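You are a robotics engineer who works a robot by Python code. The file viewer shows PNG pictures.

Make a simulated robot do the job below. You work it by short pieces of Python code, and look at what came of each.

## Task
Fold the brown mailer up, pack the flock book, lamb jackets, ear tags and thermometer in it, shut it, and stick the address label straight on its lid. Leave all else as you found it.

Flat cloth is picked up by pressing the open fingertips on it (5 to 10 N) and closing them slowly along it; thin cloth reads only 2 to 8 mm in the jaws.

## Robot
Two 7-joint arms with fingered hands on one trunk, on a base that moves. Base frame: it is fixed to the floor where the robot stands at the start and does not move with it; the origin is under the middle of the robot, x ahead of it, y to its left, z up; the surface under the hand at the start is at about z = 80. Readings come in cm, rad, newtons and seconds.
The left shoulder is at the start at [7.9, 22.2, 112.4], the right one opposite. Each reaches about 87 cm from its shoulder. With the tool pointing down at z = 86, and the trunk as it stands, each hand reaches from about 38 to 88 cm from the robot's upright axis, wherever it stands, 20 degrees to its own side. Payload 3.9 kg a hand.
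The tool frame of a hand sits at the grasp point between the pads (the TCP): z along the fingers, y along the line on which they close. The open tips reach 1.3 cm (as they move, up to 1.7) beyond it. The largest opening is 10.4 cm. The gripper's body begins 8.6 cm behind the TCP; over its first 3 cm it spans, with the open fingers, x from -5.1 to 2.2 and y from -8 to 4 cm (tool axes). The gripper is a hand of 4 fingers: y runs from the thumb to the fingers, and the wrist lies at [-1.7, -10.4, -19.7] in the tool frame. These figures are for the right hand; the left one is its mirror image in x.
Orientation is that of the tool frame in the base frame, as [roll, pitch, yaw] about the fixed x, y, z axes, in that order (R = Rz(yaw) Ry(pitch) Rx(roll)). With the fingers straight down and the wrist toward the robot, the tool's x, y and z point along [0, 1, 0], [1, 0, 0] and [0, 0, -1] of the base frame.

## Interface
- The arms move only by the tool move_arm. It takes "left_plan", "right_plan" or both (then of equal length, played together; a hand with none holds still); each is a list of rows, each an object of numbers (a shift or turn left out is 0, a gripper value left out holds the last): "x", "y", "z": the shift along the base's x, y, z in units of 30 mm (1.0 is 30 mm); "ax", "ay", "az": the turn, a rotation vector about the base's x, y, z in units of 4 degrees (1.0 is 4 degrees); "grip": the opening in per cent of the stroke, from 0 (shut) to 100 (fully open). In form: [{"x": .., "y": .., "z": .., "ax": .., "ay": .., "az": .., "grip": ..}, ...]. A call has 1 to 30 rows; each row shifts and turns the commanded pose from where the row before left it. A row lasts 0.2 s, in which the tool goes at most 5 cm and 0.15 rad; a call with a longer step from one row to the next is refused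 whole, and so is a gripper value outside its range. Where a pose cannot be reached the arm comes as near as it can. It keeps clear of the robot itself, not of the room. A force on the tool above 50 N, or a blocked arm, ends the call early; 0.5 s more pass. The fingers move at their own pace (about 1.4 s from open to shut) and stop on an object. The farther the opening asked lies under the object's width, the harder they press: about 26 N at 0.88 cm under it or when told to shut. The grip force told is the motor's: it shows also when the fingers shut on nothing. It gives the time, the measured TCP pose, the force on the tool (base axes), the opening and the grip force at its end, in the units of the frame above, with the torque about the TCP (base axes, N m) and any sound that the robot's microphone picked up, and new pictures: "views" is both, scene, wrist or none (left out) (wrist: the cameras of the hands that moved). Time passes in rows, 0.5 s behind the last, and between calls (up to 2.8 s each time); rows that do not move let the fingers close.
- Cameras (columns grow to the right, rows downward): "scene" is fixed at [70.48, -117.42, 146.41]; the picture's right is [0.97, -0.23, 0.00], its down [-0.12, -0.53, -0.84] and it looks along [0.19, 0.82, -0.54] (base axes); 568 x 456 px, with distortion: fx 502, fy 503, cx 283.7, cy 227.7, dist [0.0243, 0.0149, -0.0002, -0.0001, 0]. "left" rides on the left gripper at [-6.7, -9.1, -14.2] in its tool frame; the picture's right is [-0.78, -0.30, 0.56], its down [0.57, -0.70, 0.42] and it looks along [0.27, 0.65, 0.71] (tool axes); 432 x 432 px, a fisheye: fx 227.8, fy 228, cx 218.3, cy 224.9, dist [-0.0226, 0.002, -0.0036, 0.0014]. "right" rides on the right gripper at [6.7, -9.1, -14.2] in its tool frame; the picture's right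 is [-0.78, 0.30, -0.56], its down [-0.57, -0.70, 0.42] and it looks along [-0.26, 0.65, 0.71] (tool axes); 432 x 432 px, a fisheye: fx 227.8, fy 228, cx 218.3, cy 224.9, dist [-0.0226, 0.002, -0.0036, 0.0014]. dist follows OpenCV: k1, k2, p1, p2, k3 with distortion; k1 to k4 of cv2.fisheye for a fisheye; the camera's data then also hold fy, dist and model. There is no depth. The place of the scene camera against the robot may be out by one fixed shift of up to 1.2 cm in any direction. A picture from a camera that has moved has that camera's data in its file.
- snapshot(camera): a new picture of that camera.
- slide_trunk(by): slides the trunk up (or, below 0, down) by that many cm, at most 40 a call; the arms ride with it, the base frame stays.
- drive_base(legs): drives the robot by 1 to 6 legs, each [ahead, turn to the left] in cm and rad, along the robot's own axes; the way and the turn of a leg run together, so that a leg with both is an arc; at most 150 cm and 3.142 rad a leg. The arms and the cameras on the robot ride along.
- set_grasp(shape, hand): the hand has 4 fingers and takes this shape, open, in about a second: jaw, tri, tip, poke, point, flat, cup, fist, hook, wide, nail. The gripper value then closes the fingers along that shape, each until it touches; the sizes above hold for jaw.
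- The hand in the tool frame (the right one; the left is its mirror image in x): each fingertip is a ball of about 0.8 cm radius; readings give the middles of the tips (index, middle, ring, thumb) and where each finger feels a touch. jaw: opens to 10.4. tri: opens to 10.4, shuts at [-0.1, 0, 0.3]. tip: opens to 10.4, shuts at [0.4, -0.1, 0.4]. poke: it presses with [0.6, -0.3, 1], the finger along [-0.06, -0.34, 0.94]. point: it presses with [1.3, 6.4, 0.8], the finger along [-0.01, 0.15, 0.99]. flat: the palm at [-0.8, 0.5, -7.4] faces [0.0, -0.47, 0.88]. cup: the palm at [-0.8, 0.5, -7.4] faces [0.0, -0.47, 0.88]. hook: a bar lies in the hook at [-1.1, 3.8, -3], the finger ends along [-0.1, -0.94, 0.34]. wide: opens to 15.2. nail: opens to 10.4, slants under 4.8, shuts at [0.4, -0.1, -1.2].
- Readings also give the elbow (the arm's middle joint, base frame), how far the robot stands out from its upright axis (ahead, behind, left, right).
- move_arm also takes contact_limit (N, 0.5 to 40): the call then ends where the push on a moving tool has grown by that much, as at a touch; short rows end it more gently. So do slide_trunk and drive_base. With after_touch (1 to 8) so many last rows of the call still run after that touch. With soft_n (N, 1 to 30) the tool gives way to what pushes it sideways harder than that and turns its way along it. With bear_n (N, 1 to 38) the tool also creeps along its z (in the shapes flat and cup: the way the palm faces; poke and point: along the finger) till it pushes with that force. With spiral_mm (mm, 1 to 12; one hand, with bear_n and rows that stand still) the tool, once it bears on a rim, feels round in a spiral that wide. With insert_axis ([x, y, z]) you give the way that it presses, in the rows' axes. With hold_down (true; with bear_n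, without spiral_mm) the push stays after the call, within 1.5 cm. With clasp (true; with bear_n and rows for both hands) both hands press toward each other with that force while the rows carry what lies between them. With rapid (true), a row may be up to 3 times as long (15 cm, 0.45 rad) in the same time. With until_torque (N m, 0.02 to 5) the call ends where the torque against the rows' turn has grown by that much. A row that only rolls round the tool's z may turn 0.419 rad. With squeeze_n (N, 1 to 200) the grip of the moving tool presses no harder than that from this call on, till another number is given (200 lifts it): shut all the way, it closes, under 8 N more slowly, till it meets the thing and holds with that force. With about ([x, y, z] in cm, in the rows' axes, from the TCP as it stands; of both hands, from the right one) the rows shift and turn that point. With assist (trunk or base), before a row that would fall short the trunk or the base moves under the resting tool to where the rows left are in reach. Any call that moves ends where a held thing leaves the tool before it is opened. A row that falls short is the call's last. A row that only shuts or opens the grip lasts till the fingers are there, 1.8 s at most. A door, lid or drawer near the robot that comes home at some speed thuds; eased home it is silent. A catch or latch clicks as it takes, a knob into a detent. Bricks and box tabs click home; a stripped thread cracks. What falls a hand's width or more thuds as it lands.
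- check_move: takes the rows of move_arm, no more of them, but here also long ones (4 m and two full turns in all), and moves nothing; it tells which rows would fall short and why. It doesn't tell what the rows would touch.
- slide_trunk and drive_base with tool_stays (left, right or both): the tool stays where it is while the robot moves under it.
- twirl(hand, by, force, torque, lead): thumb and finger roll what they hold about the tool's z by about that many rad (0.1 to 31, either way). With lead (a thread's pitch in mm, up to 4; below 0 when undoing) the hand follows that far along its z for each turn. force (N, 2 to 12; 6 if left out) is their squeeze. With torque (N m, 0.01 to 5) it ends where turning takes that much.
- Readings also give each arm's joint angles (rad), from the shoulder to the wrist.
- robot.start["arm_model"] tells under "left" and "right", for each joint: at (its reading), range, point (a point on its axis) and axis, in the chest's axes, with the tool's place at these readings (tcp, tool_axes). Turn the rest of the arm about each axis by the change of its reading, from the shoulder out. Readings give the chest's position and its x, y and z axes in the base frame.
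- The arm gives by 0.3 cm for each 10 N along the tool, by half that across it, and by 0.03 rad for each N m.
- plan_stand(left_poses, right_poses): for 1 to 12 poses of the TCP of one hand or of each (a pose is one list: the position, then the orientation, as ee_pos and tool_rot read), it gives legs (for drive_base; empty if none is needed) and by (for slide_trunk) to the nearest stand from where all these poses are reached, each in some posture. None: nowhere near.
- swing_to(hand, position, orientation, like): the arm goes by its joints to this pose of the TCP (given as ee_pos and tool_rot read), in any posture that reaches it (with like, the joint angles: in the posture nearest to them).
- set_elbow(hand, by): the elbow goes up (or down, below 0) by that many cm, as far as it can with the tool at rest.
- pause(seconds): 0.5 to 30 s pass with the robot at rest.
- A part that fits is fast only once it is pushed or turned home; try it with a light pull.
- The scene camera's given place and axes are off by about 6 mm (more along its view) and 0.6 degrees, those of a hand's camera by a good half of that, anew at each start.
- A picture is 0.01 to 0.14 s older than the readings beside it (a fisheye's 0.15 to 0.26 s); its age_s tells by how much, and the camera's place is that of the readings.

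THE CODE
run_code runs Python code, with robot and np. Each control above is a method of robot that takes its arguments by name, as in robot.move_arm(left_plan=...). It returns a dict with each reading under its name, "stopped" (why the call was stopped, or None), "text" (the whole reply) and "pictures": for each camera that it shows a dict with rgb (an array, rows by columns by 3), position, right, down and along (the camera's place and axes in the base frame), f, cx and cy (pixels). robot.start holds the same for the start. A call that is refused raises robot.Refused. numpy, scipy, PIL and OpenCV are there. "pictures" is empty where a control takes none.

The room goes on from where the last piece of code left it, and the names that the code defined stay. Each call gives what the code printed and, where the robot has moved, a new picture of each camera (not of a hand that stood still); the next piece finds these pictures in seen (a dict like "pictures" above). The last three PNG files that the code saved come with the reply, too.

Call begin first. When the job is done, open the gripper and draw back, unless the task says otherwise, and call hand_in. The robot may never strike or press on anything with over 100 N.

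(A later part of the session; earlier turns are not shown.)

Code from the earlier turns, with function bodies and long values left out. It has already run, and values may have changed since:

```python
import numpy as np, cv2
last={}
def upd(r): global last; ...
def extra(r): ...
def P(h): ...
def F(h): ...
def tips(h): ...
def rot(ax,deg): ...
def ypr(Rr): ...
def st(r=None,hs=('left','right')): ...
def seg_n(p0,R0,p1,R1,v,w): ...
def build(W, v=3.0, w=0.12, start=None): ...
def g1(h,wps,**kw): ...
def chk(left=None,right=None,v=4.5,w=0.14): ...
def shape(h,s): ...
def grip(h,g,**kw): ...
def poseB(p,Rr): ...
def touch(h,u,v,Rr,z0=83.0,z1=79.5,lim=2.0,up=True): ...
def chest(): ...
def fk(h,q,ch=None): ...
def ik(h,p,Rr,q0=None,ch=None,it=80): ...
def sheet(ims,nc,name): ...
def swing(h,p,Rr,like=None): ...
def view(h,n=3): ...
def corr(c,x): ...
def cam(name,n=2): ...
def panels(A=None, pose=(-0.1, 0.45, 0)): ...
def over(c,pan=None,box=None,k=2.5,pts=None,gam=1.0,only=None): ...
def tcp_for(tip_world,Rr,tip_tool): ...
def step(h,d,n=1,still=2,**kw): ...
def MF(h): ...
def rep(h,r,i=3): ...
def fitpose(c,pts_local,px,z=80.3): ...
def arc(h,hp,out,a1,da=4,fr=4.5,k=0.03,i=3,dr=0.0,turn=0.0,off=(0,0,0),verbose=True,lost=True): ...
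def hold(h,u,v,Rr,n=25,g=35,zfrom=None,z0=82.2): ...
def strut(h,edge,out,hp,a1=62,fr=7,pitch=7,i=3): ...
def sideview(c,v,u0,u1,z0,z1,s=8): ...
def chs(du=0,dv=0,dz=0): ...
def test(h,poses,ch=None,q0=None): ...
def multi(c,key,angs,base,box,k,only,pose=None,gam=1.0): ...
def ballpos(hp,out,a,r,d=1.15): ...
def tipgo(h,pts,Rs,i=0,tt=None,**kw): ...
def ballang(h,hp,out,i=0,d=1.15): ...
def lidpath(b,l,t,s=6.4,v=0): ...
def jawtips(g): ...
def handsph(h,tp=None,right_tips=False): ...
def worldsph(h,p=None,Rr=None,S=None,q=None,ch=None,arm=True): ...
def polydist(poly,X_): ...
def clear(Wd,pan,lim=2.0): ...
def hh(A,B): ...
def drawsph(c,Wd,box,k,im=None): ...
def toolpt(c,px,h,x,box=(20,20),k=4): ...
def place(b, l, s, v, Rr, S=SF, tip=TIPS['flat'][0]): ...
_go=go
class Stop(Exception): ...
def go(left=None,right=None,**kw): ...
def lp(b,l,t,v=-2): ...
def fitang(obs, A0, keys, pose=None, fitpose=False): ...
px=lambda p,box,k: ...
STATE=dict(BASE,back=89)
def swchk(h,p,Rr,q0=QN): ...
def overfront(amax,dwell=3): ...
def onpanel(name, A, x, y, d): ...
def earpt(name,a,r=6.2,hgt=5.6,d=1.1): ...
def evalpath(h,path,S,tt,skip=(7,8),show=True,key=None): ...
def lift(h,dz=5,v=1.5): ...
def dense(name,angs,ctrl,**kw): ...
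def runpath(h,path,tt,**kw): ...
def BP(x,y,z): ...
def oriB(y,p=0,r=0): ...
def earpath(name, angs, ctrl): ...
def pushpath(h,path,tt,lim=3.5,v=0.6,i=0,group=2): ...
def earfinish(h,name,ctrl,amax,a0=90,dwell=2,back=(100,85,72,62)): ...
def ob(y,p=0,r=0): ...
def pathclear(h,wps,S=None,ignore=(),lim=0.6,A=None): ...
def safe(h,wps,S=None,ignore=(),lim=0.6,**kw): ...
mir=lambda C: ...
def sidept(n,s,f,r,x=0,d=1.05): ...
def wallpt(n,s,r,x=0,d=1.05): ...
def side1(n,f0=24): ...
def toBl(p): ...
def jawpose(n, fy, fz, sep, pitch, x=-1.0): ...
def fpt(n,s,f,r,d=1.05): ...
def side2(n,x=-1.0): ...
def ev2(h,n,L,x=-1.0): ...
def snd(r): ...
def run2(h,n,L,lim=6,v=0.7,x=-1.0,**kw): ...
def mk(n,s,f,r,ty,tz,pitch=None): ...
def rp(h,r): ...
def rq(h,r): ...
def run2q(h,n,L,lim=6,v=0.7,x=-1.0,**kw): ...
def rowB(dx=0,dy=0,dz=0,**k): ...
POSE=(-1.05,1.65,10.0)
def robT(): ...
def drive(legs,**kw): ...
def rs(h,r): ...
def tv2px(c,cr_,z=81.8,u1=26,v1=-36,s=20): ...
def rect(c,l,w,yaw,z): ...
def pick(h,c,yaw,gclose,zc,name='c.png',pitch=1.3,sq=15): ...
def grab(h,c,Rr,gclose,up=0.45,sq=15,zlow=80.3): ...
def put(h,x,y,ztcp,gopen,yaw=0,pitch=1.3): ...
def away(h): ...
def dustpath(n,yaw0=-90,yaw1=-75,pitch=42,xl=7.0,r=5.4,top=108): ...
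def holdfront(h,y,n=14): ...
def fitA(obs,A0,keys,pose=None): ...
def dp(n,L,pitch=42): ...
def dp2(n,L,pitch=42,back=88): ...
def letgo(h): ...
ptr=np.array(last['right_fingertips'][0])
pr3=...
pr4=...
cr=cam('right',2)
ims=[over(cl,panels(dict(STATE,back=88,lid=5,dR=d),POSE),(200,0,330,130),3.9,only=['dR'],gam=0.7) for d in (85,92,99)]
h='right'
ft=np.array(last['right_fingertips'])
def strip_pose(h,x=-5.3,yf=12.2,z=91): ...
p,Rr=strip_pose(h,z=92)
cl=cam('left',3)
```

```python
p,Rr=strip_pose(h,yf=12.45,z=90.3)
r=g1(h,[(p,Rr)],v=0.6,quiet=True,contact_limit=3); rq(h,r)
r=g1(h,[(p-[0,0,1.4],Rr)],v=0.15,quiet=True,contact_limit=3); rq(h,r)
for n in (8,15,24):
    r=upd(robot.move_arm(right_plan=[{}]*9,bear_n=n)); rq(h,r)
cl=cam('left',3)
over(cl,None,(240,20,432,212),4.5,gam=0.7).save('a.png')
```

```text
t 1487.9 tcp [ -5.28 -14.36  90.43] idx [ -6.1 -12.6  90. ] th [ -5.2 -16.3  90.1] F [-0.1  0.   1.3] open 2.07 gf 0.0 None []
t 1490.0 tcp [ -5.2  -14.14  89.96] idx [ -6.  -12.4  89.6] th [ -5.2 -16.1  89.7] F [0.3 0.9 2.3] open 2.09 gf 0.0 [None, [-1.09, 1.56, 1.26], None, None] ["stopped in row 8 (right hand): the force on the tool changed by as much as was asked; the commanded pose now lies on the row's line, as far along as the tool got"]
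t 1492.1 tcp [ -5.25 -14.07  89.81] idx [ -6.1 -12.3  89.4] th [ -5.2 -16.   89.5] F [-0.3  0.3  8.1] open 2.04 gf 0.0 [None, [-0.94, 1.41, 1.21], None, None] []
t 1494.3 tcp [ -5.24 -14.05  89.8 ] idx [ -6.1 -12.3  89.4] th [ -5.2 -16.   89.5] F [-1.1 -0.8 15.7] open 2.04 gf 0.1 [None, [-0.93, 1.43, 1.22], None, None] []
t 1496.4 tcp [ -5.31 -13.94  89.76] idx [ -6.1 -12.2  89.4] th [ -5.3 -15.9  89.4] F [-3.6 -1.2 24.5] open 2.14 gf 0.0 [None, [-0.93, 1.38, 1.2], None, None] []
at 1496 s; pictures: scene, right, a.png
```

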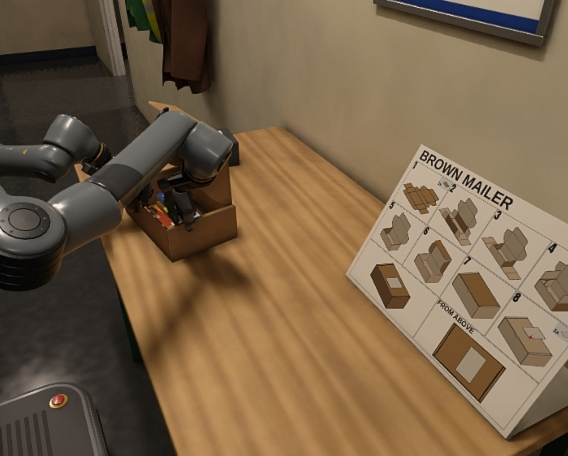

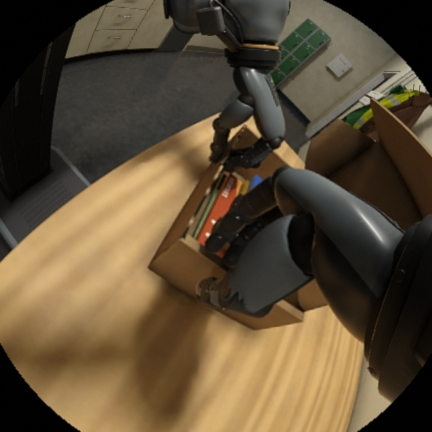

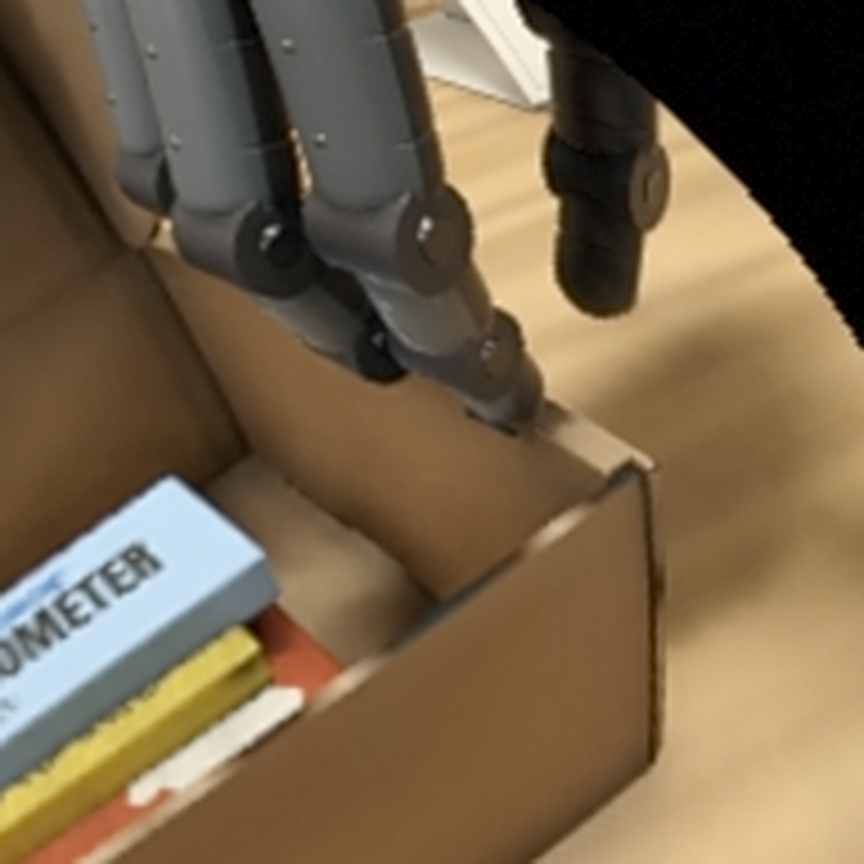

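```python
p=toBl(P(h))
r=_go(right=[(BP(p[0],p[1],90.4),None)],v=0.3,quiet=True); lift(h,0.2)
r=g1(h,[(BP(p[0],-13.68,90.4),ob(90,0)),None],v=0.3,quiet=True); rq(h,r)
r=g1(h,[(BP(p[0],-13.68,89.3),ob(90,0))],v=0.1,quiet=True,contact_limit=2.5); rq(h,r)
for n in (6,14,22):
    r=upd(robot.move_arm(right_plan=[{}]*9,bear_n=n)); rq(h,r)
cl=cam('left',3)
over(cl,None,(240,20,432,212),4.5,gam=0.7).save('a.png')
```

```text
t 1499.0 tcp [ -5.27 -13.32  89.77] idx [ -6.1 -11.6  89.4] th [ -5.2 -15.3  89.5] F [ 0.2 -0.4  0. ] open 2.23 gf 0.0 None []
t 1500.8 tcp [ -5.42 -13.71  89.58] idx [ -6.3 -11.9  89.1] th [ -5.4 -15.6  89.3] F [-0.3  1.5  3.1] open 1.95 gf 0.2 [[0.91, 1.38, 0.87], [-1.05, 1.33, 1.04], None, None] ["stopped in row 6 (right hand): the force on the tool changed by as much as was asked; the commanded pose now lies on the row's line, as far along as the tool got"]
t 1503.1 tcp [ -5.37 -13.6   89.54] idx [ -6.2 -11.8  89.1] th [ -5.3 -15.5  89.2] F [-1.   1.1  6.5] open 1.94 gf 0.1 [[0.82, 1.31, 0.85], [-1.11, 1.42, 0.93], None, None] []
t 1505.4 tcp [ -5.29 -13.39  87.33] idx [ -6.1 -11.5  87.1] th [ -5.3 -15.3  87. ] F [-0.9  6.   4.2] open 2.09 gf 0.0 [[0.79, 1.13, 0.44], [-1.15, 1.23, 0.3], [-3.11, 1.15, -0.01], None] []
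t 1507.6 tcp [ -5.55 -13.45  83.86] idx [ -6.4 -11.6  83.6] th [ -5.5 -15.4  83.6] F [0.7 8.2 5.5] open 2.05 gf 0.1 [[0.89, 1.21, 0.36], [-1.15, 1.28, 0.45], [-3.07, 1.2, 0.0], None] []
at 1508 s; pictures: scene, right, a.png
```

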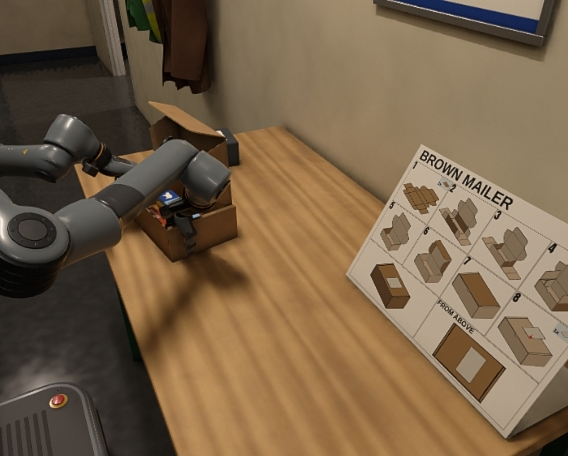

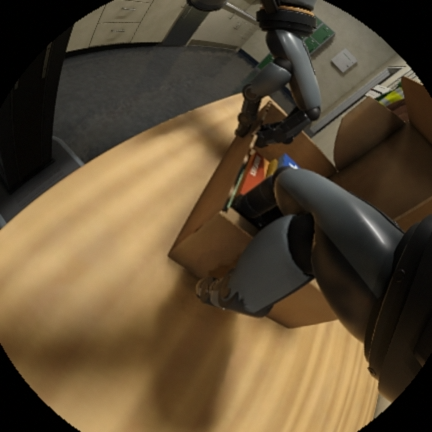

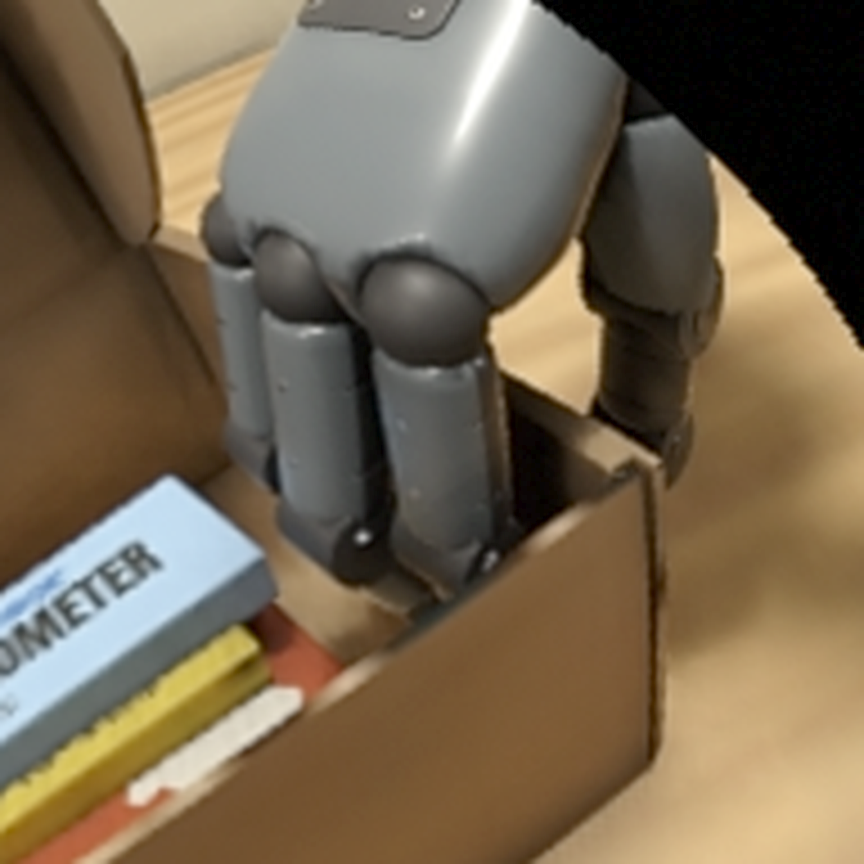

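```python
p=toBl(P(h))
r=_go(right=[(BP(p[0],-13.1,p[2]),None),None],v=0.3,quiet=True); rq(h,r)
lift(h,6.8,v=0.8); print(toBl(P(h)))
r=g1(h,[(BP(-5.3,-14.05,90.5),ob(90,0)),None],v=0.4,quiet=True); rq(h,r)
r=g1(h,[(BP(-5.3,-14.05,89.3),ob(90,0))],v=0.1,quiet=True,contact_limit=2.5); rq(h,r)
cl=cam('left',3)
over(cl,None,(240,20,432,212),4.5,gam=0.7).save('a.png')
```

```text
t 1508.7 tcp [ -5.48 -13.33  83.59] idx [ -6.3 -11.7  83.3] th [ -5.5 -15.3  83.3] F [0.5 3.3 1.9] open 2.1 gf 0.1 [[0.82, 1.14, 0.43], [-1.08, 1.06, 0.38], None, None] []
[ -5.45 -13.48  90.33]
t 1512.0 tcp [ -5.4  -14.18  90.57] idx [ -6.2 -12.4  90.2] th [ -5.4 -16.1  90.3] F [-0.7 -0.4 -0.7] open 2.14 gf 0.1 None []
t 1514.4 tcp [ -5.19 -13.94  89.98] idx [ -6.1 -12.1  89.6] th [ -5.2 -15.9  89.7] F [ 0.1 -0.3  1.1] open 2.14 gf 0.1 [None, [-1.04, 1.54, 1.22], None, None] ["stopped in row 10 (right hand): the force on the tool changed by as much as was asked; the commanded pose now lies on the row's line, as far along as the tool got"]
at 1514 s; pictures: scene, right, a.png
```

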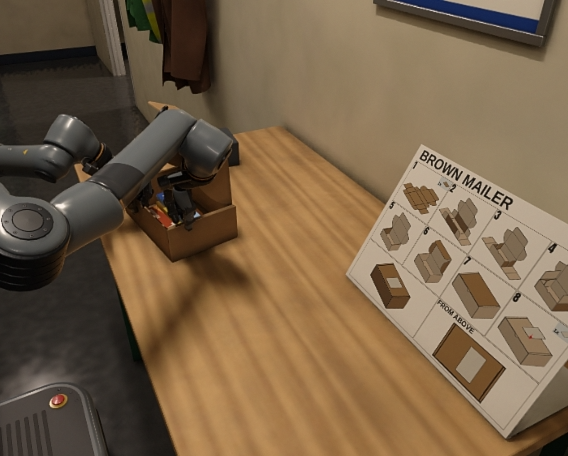

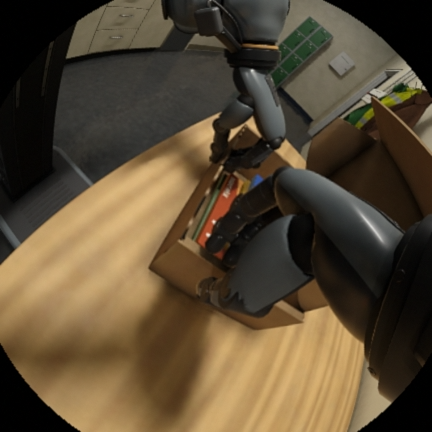

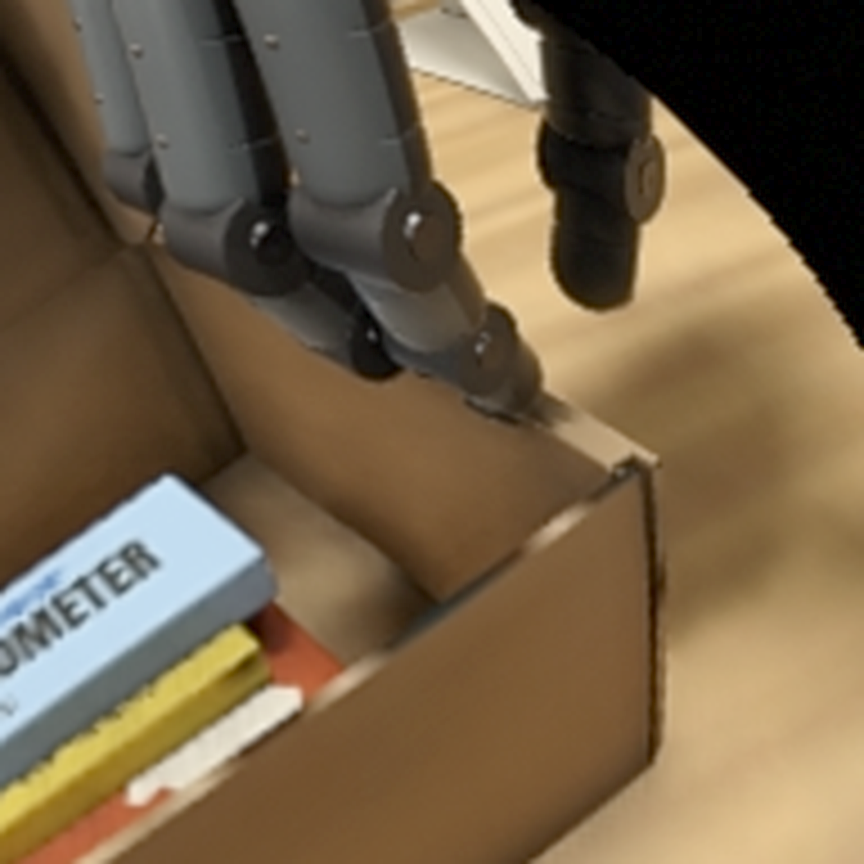

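```python
r=g1(h,[(BP(-5.25,-14.12,90.1),ob(90,0)),None],v=0.2,quiet=True); rq(h,r)
for n in (8,16,26):
    r=upd(robot.move_arm(right_plan=[{}]*7,bear_n=n)); rq(h,r)
    if P(h)[2]<89.3: break
if P(h)[2]>89.3:
    r=upd(robot.pause(seconds=15)); rq(h,r)
    cl=cam('left',4); im1=over(cl,None,(260,60,400,200),5.5,gam=0.7)
    r=upd(robot.move_arm(right_plan=[{}]*8,bear_n=1.5)); rq(h,r)
    lift(h,2.5,v=0.6)
    cl=cam('left',4); im2=over(cl,None,(260,60,400,200),5.5,gam=0.7)
    sheet([im1,im2],2,'a.png')
```

```text
t 1515.2 tcp [ -5.24 -14.05  89.96] idx [ -6.1 -12.2  89.5] th [ -5.2 -16.   89.7] F [-0.3  0.1  0.6] open 2.13 gf 0.0 [None, [-1.33, 1.75, 1.27], None, None] []
t 1517.1 tcp [ -5.34 -14.02  89.79] idx [ -6.2 -12.2  89.4] th [ -5.3 -16.   89.5] F [-1.9  2.5  9.1] open 2.18 gf 0.0 [None, [-1.02, 1.51, 1.19], None, None] []
t 1519.0 tcp [ -5.34 -13.98  89.82] idx [ -6.2 -12.2  89.4] th [ -5.3 -15.9  89.5] F [-2.2  1.  18.7] open 2.11 gf 0.1 [None, [-0.79, 1.44, 1.32], None, None] []
t 1520.9 tcp [ -5.28 -13.93  89.65] idx [ -6.1 -12.1  89.2] th [ -5.2 -15.9  89.3] F [-3.6  1.7 27.9] open 2.13 gf 0.0 [None, [-0.84, 1.43, 1.11], None, None] []
t 1535.9 tcp [ -5.27 -13.96  89.7 ] idx [ -6.1 -12.1  89.3] th [ -5.2 -15.9  89.4] F [-3.5 -1.8 28. ] open 2.16 gf 0.1 [None, [-0.73, 1.62, 1.29], None, None] []
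t 1537.8 tcp [ -5.33 -14.11  89.72] idx [ -6.2 -12.3  89.3] th [ -5.3 -16.   89.4] F [1.1 2.5 1.7] open 2.21 gf 0.1 [None, [-0.98, 1.67, 1.21], None, None] []
at 1539 s; pictures: scene, right, a.png
```

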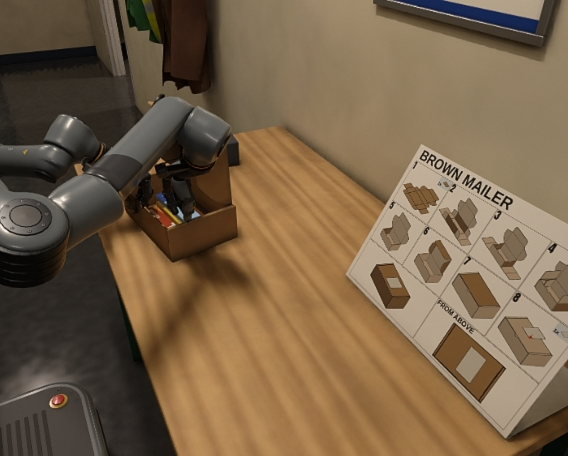

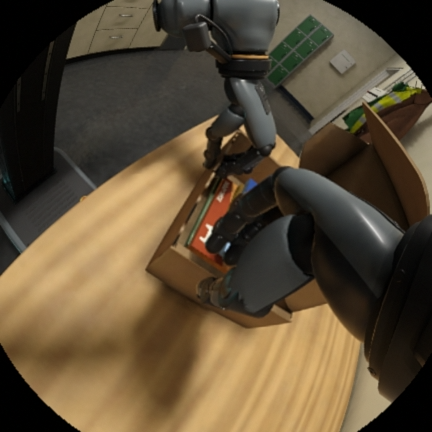

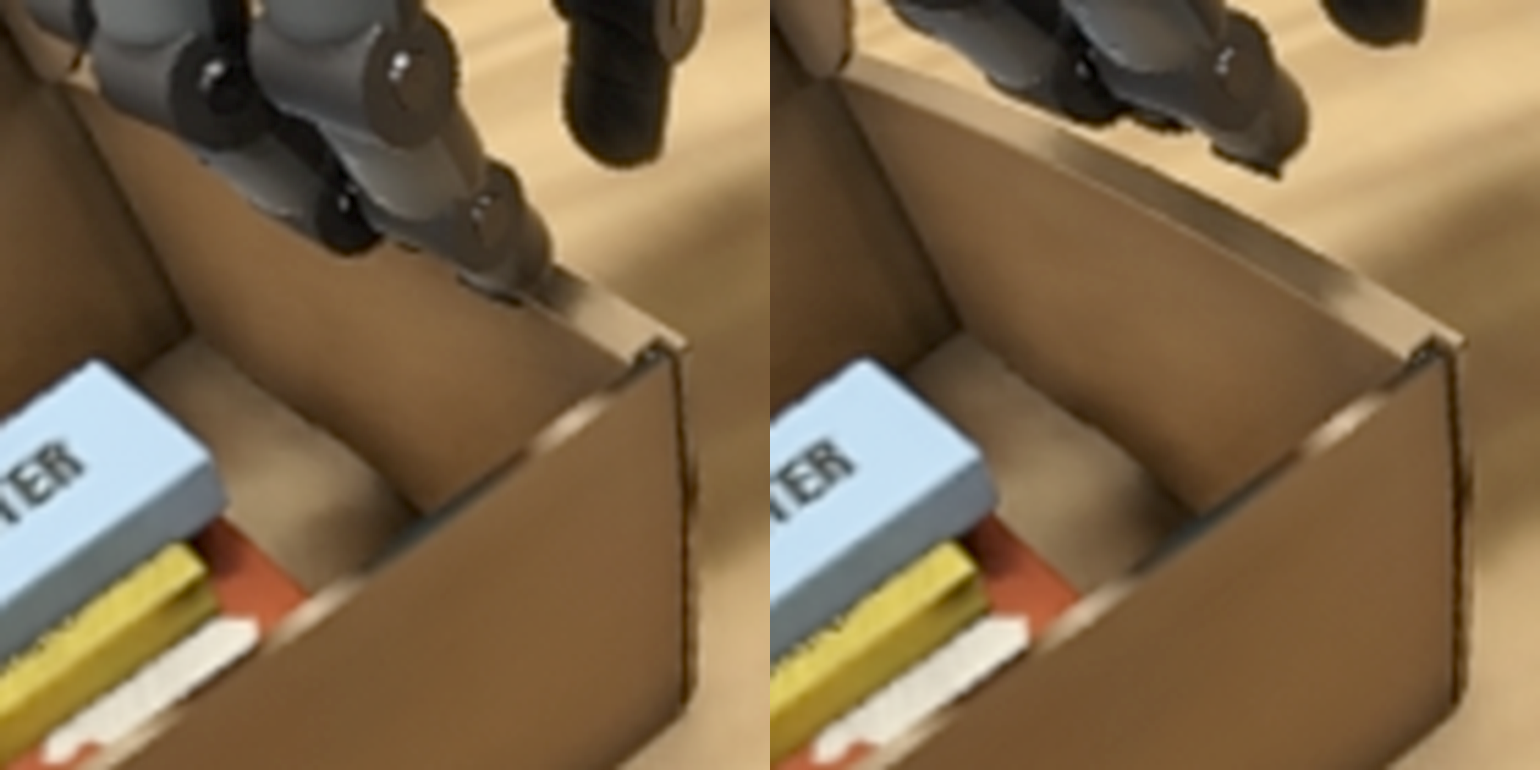

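```python
safe('right',[(BP(-6,-22,95),ob(85,0)),(BP(-7,-28,97),ob(30,0))],v=2.5)
letgo('left')
h='left'; grip(h,20)
p,Rr=strip_pose(h,yf=12.2,z=92)
wl=[(BP(-8.5,13,93),ob(-45,0)),(BP(-7,15,93),ob(-85,0)),(p,Rr)]
print(pathclear(h,wl))
safe(h,wl,v=2.0,lim=0.4)
cs=cam('scene',3); cl=cam('left',2); cr=cam('right',3)
pan=panels(STATE,POSE)
sheet([over(cl,pan,None,1.8,only=['sL','front','sR'],pts=[[t[0],t[1],88.6] for t in tips(h)]),over(cr,pan,(0,0,260,260),3,only=['sL','front','sR','dL','dR'],pts=[[t[0],t[1],88.6] for t in tips(h)])],2,'c.png')
```

```text
t 1543.3 tcp [-8.36  3.55 85.68] idx [-7.8  2.8 85.4] th [-9.1  3.5 85.5] F [-1.  -0.3  3.1] open 0.05 gf 26.6 [[-0.71, 0.02, 0.36], [1.08, 0.02, 0.29], [2.97, 0.01, -0.03], [-0.07, -0.31, 0.12]] []
t 1545.1 tcp [-8.37  3.6  85.63] idx [-6.2  2.7 85.3] th [-10.7   3.6  85.3] F [0.  0.5 0.4] open 2.86 gf 0.1 None []
(np.True_, {'dL': (1.0, 51, 16)}, 21.5, np.float64(0.0))
at 1551 s; pictures: scene, right, left, c.png
```

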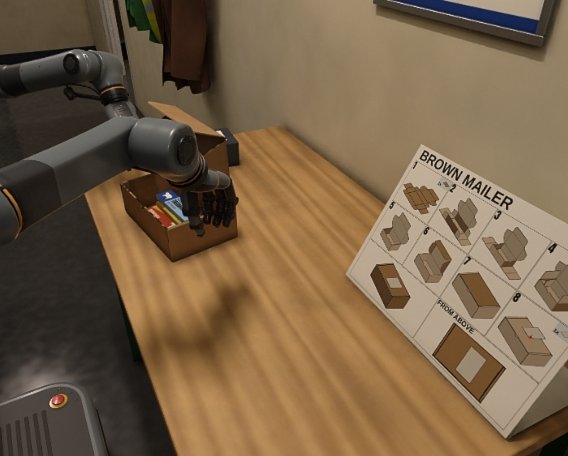

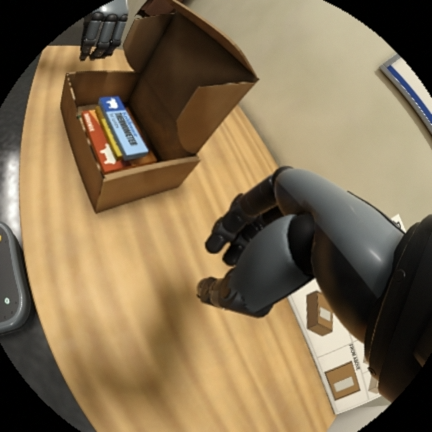

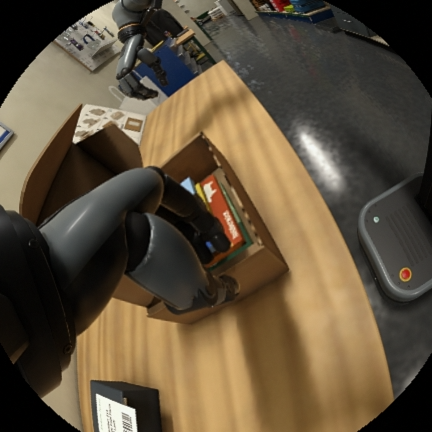

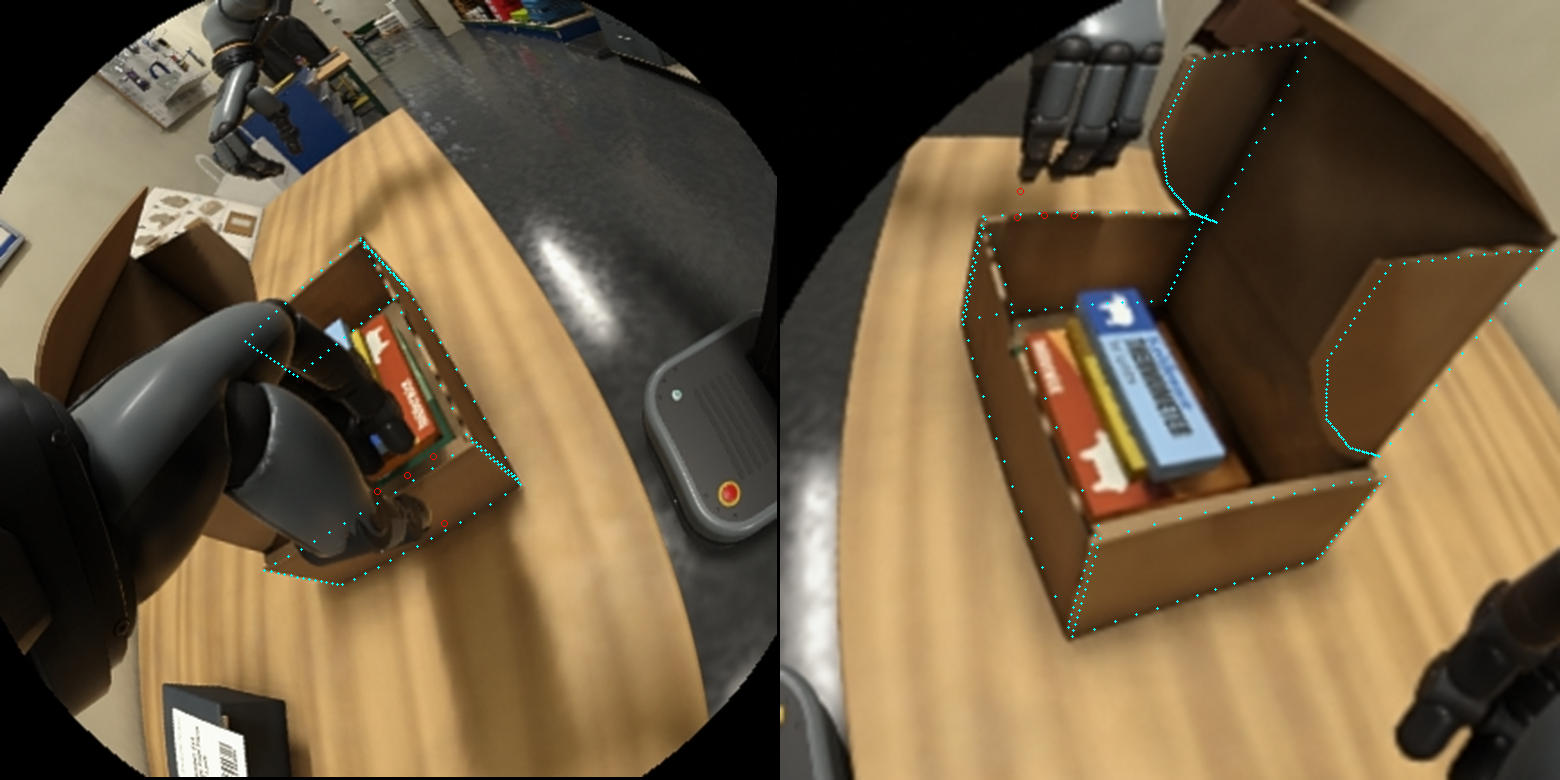

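```python
p,Rr=strip_pose(h,yf=11.95,z=90.2)
r=g1(h,[(p,Rr),None],v=0.6,quiet=True,contact_limit=3); rq(h,r)
r=g1(h,[(p-[0,0,1.0],Rr)],v=0.1,quiet=True,contact_limit=2.5); rq(h,r)
for n in (8,16,26):
    r=upd(robot.move_arm(left_plan=[{}]*7,bear_n=n)); rq(h,r)
    if P(h)[2]<89.3: break
cr=cam('right',4); over(cr,None,(40,20,160,120),7,gam=0.7).save('a.png')
```

```text
t 1552.5 tcp [-5.26 13.67 90.53] idx [-6.1 11.8 90.2] th [-5.2 15.5 90.2] F [ 0.1 -1.  -0.3] open 2.14 gf 0.1 None []
t 1555.0 tcp [-5.39 13.67 89.92] idx [-6.2 11.8 89.6] th [-5.4 15.5 89.6] F [0.4 0.1 1.5] open 2.14 gf 0.1 [None, [1.21, 1.44, 1.17], None, None] ["stopped in row 10 (left hand): the force on the tool changed by as much as was asked; the commanded pose now lies on the row's line, as far along as the tool got"]
t 1556.6 tcp [-5.39 13.6  89.85] idx [-6.2 11.8 89.6] th [-5.4 15.5 89.5] F [0.8 0.8 7.5] open 2.17 gf 0.0 [None, [0.85, 1.48, 1.16], None, None] []
t 1558.3 tcp [-5.42 13.45 89.88] idx [-6.2 11.6 89.6] th [-5.4 15.3 89.6] F [-2.   0.1 16.4] open 2.17 gf 0.0 [None, [0.76, 1.45, 1.15], None, None] []
t 1560.0 tcp [-5.28 13.48 89.63] idx [-6.1 11.6 89.4] th [-5.2 15.3 89.3] F [-2.6  1.7 25.8] open 2.16 gf 0.1 [None, [0.77, 1.5, 1.06], None, None] []
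at 1560 s; pictures: scene, left, a.png
```

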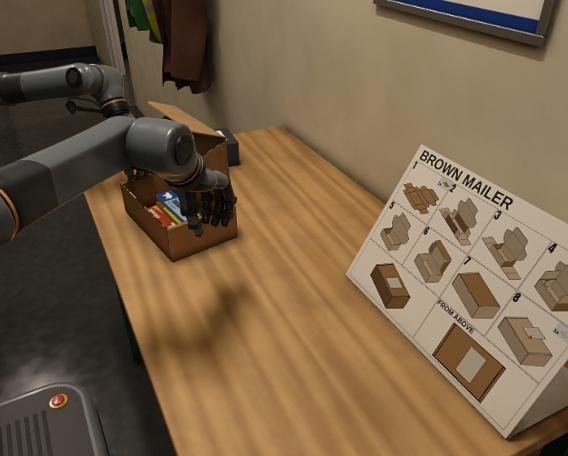

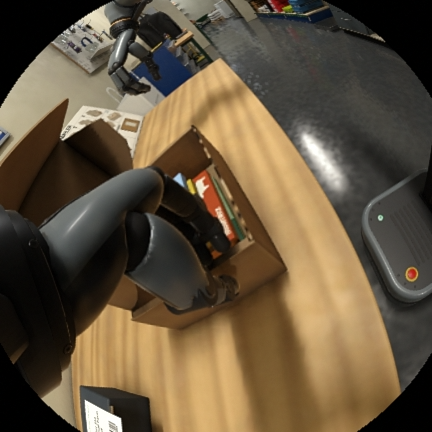

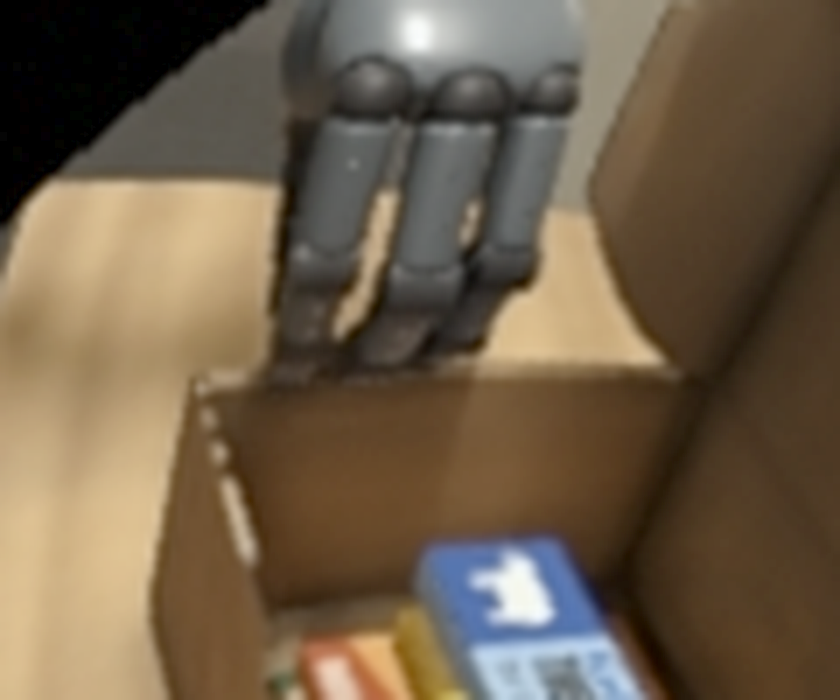

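```python
r=upd(robot.pause(seconds=12)); rq(h,r)
r=upd(robot.move_arm(left_plan=[{}]*8,bear_n=1.5)); rq(h,r)
lift(h,2.5,v=0.6)
safe(h,[(BP(-5,26,95),ob(-70,15))],v=2.5)
safe('right',[(BP(-6,-36,99),ob(10,0))],v=2.5)
cs=cam('scene',5); cl=cam('left',3); cr=cam('right',3)
pan=panels(STATE,POSE)
on=['sL','front','sR','dL','dR','tuck','lid']
over(cs,pan,(110,85,270,275),5,only=on).save('a.png')
sheet([over(cl,pan,(0,40,280,320),2.8,only=on),over(cr,pan,(0,0,230,230),3.4,only=on)],2,'c.png')
```

```text
t 1572.0 tcp [-5.41 13.44 89.65] idx [-6.2 11.6 89.4] th [-5.4 15.3 89.3] F [-2.3  3.6 27.6] open 2.17 gf 0.1 [None, [0.75, 1.45, 1.14], None, None] []
t 1573.9 tcp [-5.44 13.46 89.6 ] idx [-6.3 11.6 89.3] th [-5.4 15.3 89.3] F [ 0.4 -1.4  2.9] open 2.2 gf 0.0 [None, [1.1, 1.56, 1.07], None, None] []
at 1579 s; pictures: scene, right, left, a.png, c.png
```

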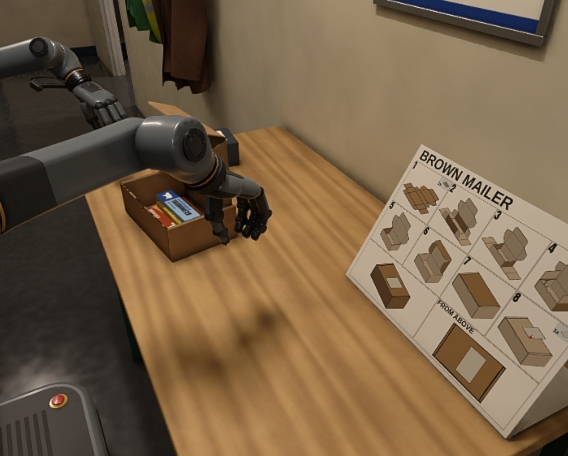

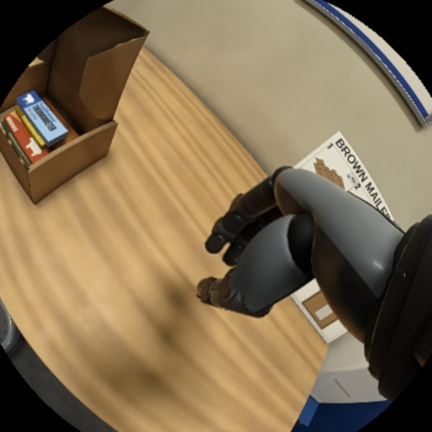

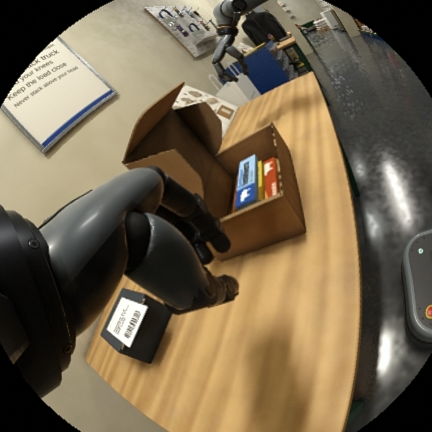

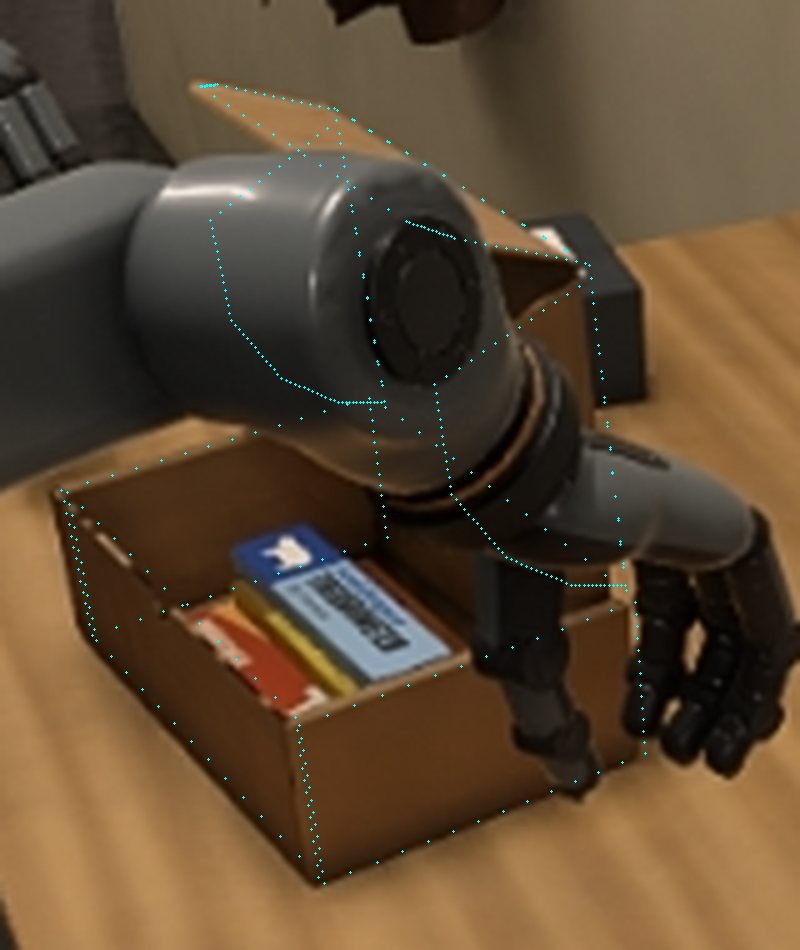

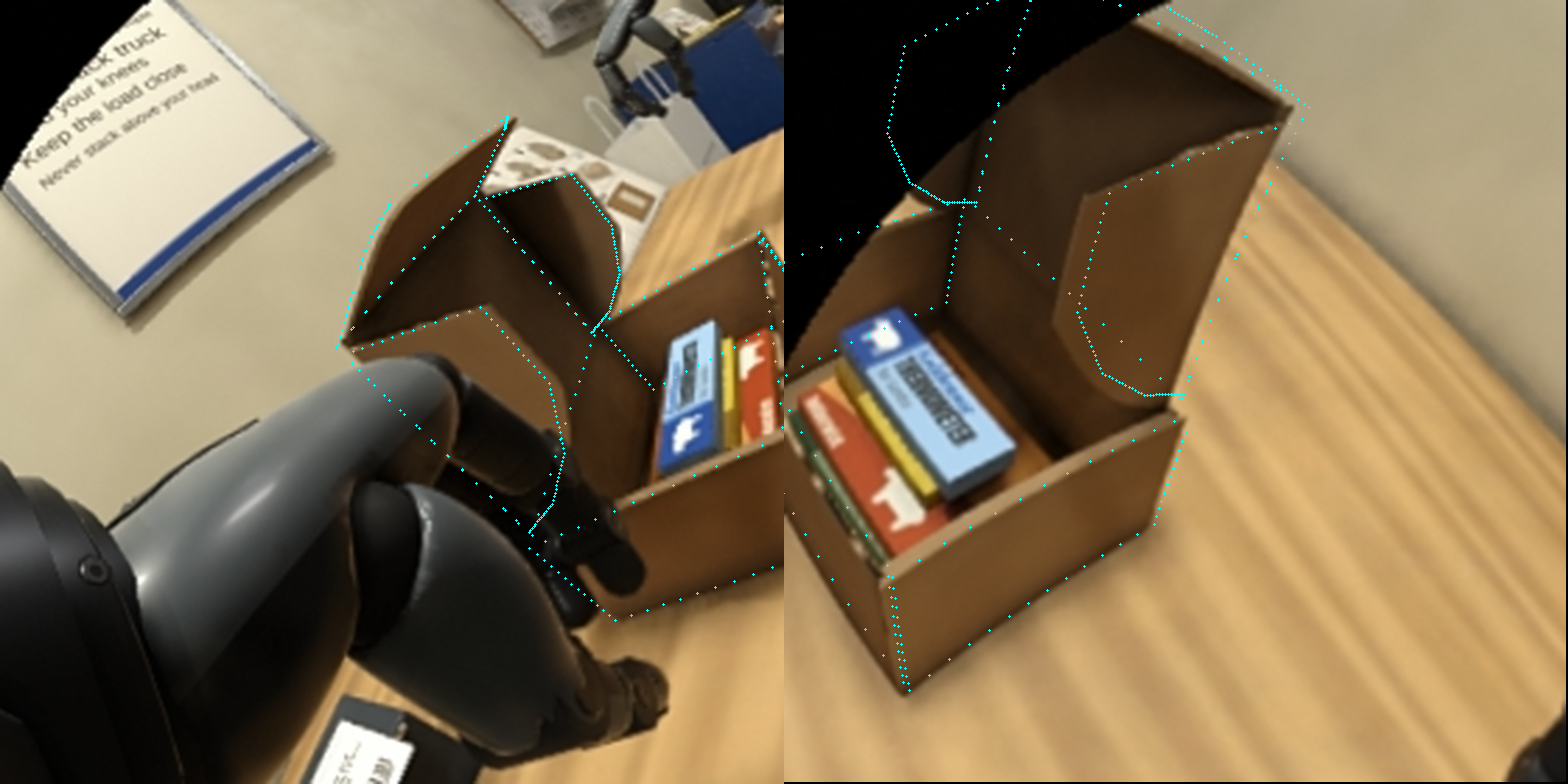

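```python
POSE=(-1.21,1.42,10.0); STATE.update(back=88.5,lid=4.5,tuck=63)
def lidpts(al,th,df=3.0,r=5.0,back=89):
    A=dict(STATE,back=back,lid=180-al-back,tuck=th)
    f=toBl(onpanel('lid',A,32.6-df,0,1.0)); t=toBl(onpanel('tuck',A,32.6+r,0,1.0)); tip=toBl(onpanel('tuck',A,40.4,0,0.17))
    return A,f,t,tip
def lidpose(h,al,th,df=3.0,r=5.0,y=1.0,sep=None,pitch=None,back=89):
    A,f,t,tip=lidpts(al,th,df,r,back)
    d=f-t
    if sep is None: sep=np.hypot(d[0],d[2])
    if pitch is None: pitch=np.degrees(np.arctan2(d[2],d[0]))-1.5
    g=float(np.clip((sep-1.6)/10.4*100,0,100))
    Rr=ob(0,pitch); tt=jawtips(g)[1].copy(); tt[0]=0; tt[1]=sep/2
    return np.array(BP(f[0],y,f[2]))-Rr@tt,Rr,g,A,tip,pitch
def ev3(h,L):
    o='left' if h=='right' else 'right'; WO=worldsph(o); q=None
    for a in L:
        p,Rr,g,A,tip,pi=lidpose(h,**a); q,e1,e2=ik(h,p,Rr,q0=q); S=handsph(h,jawtips(g),right_tips=True); Wd=worldsph(h,p,Rr,S,q)
        print(a,'tcp',toBl(p).round(1),'pi %.0f g %.0f'%(pi,g),'tip',tip[[0,2]].round(1),'ik %.1f %.0f'%(e1,e2),q.round(1),clear(Wd,panels(A,POSE),1.5),'hh',hh(Wd,WO))
C1=[dict(al=a,th=63,df=2.6,sep=12,pitch=pi) for a,pi in [(87,-8),(80,-8),(72,-8),(64,-8),(56,-8),(50,-8),(45,-8),(41,-8)]]
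ev3('right',C1)
C2=[dict(al=a,th=t) for a,t in [(41,63),(38,70),(35,78),(33,86),(31,95),(29.5,102),(28,106),(26,106),(24,105)]]
ev3('right',C2)
```

```text
{'al': 87, 'th': 63, 'df': 2.6, 'sep': 12, 'pitch': -8} tcp [  2.7   1.  103.2] pi -8 g 100 tip [  0.5 107.7] ik 0.0 0 [ 1.4  0.8 -1.4  2.   1.  -1.3  1.4] {'lid': (-0.2, 8), 'tuck': (0.1, 6)} hh 19.3
{'al': 80, 'th': 63, 'df': 2.6, 'sep': 12, 'pitch': -8} tcp [  1.1   1.  103.1] pi -8 g 100 tip [ -1.8 106.6] ik 0.0 0 [ 1.5  0.9 -1.4  2.1  1.  -1.3  1.5] {'lid': (-0.2, 8), 'tuck': (0.4, 6)} hh 19.2
{'al': 72, 'th': 63, 'df': 2.6, 'sep': 12, 'pitch': -8} tcp [ -0.8   1.  102.7] pi -8 g 100 tip [ -4.2 105. ] ik 0.0 0 [ 1.5  0.9 -1.4  2.1  1.  -1.3  1.5] {'lid': (-0.2, 8), 'tuck': (0.7, 6)} hh 19.0
{'al': 64, 'th': 63, 'df': 2.6, 'sep': 12, 'pitch': -8} tcp [ -2.6   1.  102.1] pi -8 g 100 tip [ -6.4 103. ] ik 0.0 0 [ 1.4  0.9 -1.5  2.2  1.  -1.3  1.5] {'lid': (-0.1, 8), 'tuck': (1.0, 35)} hh 18.9
{'al': 56, 'th': 63, 'df': 2.6, 'sep': 12, 'pitch': -8} tcp [ -4.3   1.  101.3] pi -8 g 100 tip [ -8.3 100.8] ik 0.0 0 [ 1.4  0.9 -1.5  2.2  0.9 -1.3  1.6] {'lid': (-0.1, 8), 'tuck': (1.2, 7)} hh 18.8
{'al': 50, 'th': 63, 'df': 2.6, 'sep': 12, 'pitch': -8} tcp [ -5.5   1.  100.5] pi -8 g 100 tip [-9.5 99. ] ik 0.0 0 [ 1.4  0.9 -1.5  2.3  0.9 -1.4  1.6] {'lid': (-0.1, 17), 'tuck': (1.3, 7)} hh 18.7
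{'al': 45, 'th': 63, 'df': 2.6, 'sep': 12, 'pitch': -8} tcp [-6.4  1.  99.8] pi -8 g 100 tip [-10.4  97.4] ik 0.0 0 [ 1.3  0.9 -1.5  2.3  0.9 -1.4  1.6] {'lid': (-0.1, 17), 'tuck': (1.4, 7)} hh 18.6
{'al': 41, 'th': 63, 'df': 2.6, 'sep': 12, 'pitch': -8} tcp [-7.1  1.  99.1] pi -8 g 100 tip [-10.9  96.1] ik 0.0 0 [ 1.3  0.9 -1.5  2.3  0.8 -1.4  1.6] {'lid': (-0.1, 17)} hh 18.5
{'al': 41, 'th': 63} tcp [-4.7  1.  98.3] pi -3 g 59 tip [-10.9  96.1] ik 0.0 0 [ 1.1  0.9 -1.3  2.2  0.7 -1.4  1.5] {'lid': (-0.2, 17), 'tuck': (0.3, 36)} hh 17.4
{'al': 38, 'th': 70} tcp [-5.2  1.  97.3] pi 4 g 58 tip [-10.9  94.2] ik 0.0 0 [ 1.   0.8 -1.3  2.3  0.4 -1.5  1.5] {'lid': (-0.2, 17), 'tuck': (0.3, 36)} hh 17.5
{'al': 35, 'th': 78} tcp [-5.5  1.  96.2] pi 12 g 56 tip [-10.5  92.3] ik 0.0 0 [ 0.6  0.7 -1.2  2.3 -0.  -1.5  1.3] {'lid': (-0.2, 8), 'tuck': (0.2, 36)} hh 17.9
{'al': 33, 'th': 86} tcp [-5.6  1.  95.4] pi 20 g 53 tip [-9.8 91. ] ik 0.0 0 [ 0.2  0.4 -1.   2.2 -0.4 -1.3  1. ] {'lid': (-0.2, 8), 'tuck': (0.2, 36)} hh 18.4
{'al': 31, 'th': 95} tcp [-5.6  1.  94.7] pi 27 g 50 tip [-8.8 89.7] ik 0.0 0 [-0.   0.3 -0.9  2.1 -0.7 -1.1  1. ] {'lid': (-0.2, 8), 'tuck': (0.2, 36)} hh 18.8
{'al': 29.5, 'th': 102} tcp [-5.5  1.  94.1] pi 34 g 48 tip [-7.9 88.9] ik 0.0 0 [-0.   0.4 -1.   2.1 -0.8 -1.   1.1] {'lid': (-0.2, 8), 'tuck': (0.2, 36)} hh 19.1
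{'al': 28, 'th': 106} tcp [-5.5  1.  93.7] pi 38 g 46 tip [-7.4 88.3] ik 0.0 0 [-0.1  0.4 -1.   2.  -1.  -0.9  1.2] {'lid': (-0.2, 8), 'tuck': (0.2, 36)} hh 19.3
{'al': 26, 'th': 106} tcp [-5.7  1.  93.2] pi 40 g 46 tip [-7.4 87.8] ik 0.0 0 [-0.1  0.4 -1.   2.  -1.1 -0.9  1.3] {'front': (1.4, 36), 'lid': (-0.2, 8), 'tuck': (0.2, 36)} hh 19.3
{'al': 24, 'th': 105} tcp [-5.9  1.  92.7] pi 41 g 46 tip [-7.5 87.2] ik 0.0 0 [-0.1  0.4 -1.   2.  -1.1 -0.9  1.4] {'front': (0.9, 36), 'lid': (-0.2, 8), 'tuck': (0.2, 36)} hh 19.3
at 1579 s; pictures: none, as the robot has not moved
```

```python
h='right'; grip(h,100,squeeze_n=200)
p,Rr,g,A,tip,pi=lidpose(h,**C1[0]); pb=toBl(p)
wr=[(BP(-2,-26,108),ob(0,0)),(BP(3,-14,112),ob(0,-4)),(BP(3.6,1,111.5),ob(0,-6)),(BP(3.6,1,103.3),Rr)]
print(pathclear(h,wr)); print(chk(right=wr)[:120])
safe(h,wr[:3],v=2.5)
safe(h,wr[3:],v=1.0,lim=0.3,contact_limit=3)
def run3(h,L,lim=4,v=0.6,**kw):
    for a in L:
        p,Rr,g,A,tip,pi=lidpose(h,**a)
        r=_go(**{h:[(p,Rr,g)]},v=v,w=0.06,contact_limit=lim,quiet=True,**kw); print(a['al'],a['th'],end=' '); rq(h,r)
        if r['stopped'] and 'held thing' not in r['stopped']: return False
        if 'short' in extra(r): return False
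    return True
ok=run3(h,C1[:4])
cs=cam('scene',3); cl=cam('left',3); cr=cam('right',2)
A=lidpts(64,63)[0]; pan=panels(A,POSE)
sheet([over(cl,pan,(60,40,340,320),2.8,only=on,gam=0.8),over(cr,pan,None,1.8,only=on,gam=0.8)],2,'c.png')
over(cs,pan,(110,85,270,275),5,only=on).save('a.png')
```

```text
(False, {'lid': (0.5, 8, 26), 'tuck': (0.4, 31, 26)}, 19.4, np.float64(0.0))
every row is in reach
right fingertips at the last pose, as now bent (base frame): [[77.7, -7.7, 102.2], [78.7, -9.8, 10
87 63 t 1589.3 tcp [  2.71   0.9  103.05] idx [  8.4   2.1 101.9] th [ -3.2   0.9 103.7] F [ 0.4 -0.7 -0.9] open 10.37 gf 0.1 None []
80 63 t 1590.3 tcp [  1.15   1.01 103.13] idx [  7.    2.3 102. ] th [ -4.7   1.  103.8] F [ 1.  -0.3 -0.1] open 10.39 gf 0.0 None []
72 63 t 1591.7 tcp [ -0.97   1.16 102.85] idx [  5.    2.3 101.9] th [ -6.9   1.2 103.5] F [ 1.  -1.1  0.1] open 10.09 gf 0.0 [[1.25, 5.42, 0.55], [-1.17, 5.35, 0.56], None, None] []
64 63 t 1592.9 tcp [ -2.53   0.98 102.11] idx [  2.1   2.1 100.9] th [ -8.4   1.  102.8] F [ 0.9 -0.6  1.8] open 10.06 gf 0.1 [[1.19, 4.28, 0.8], None, None, None] []
at 1593 s; pictures: scene, right, c.png, a.png
```

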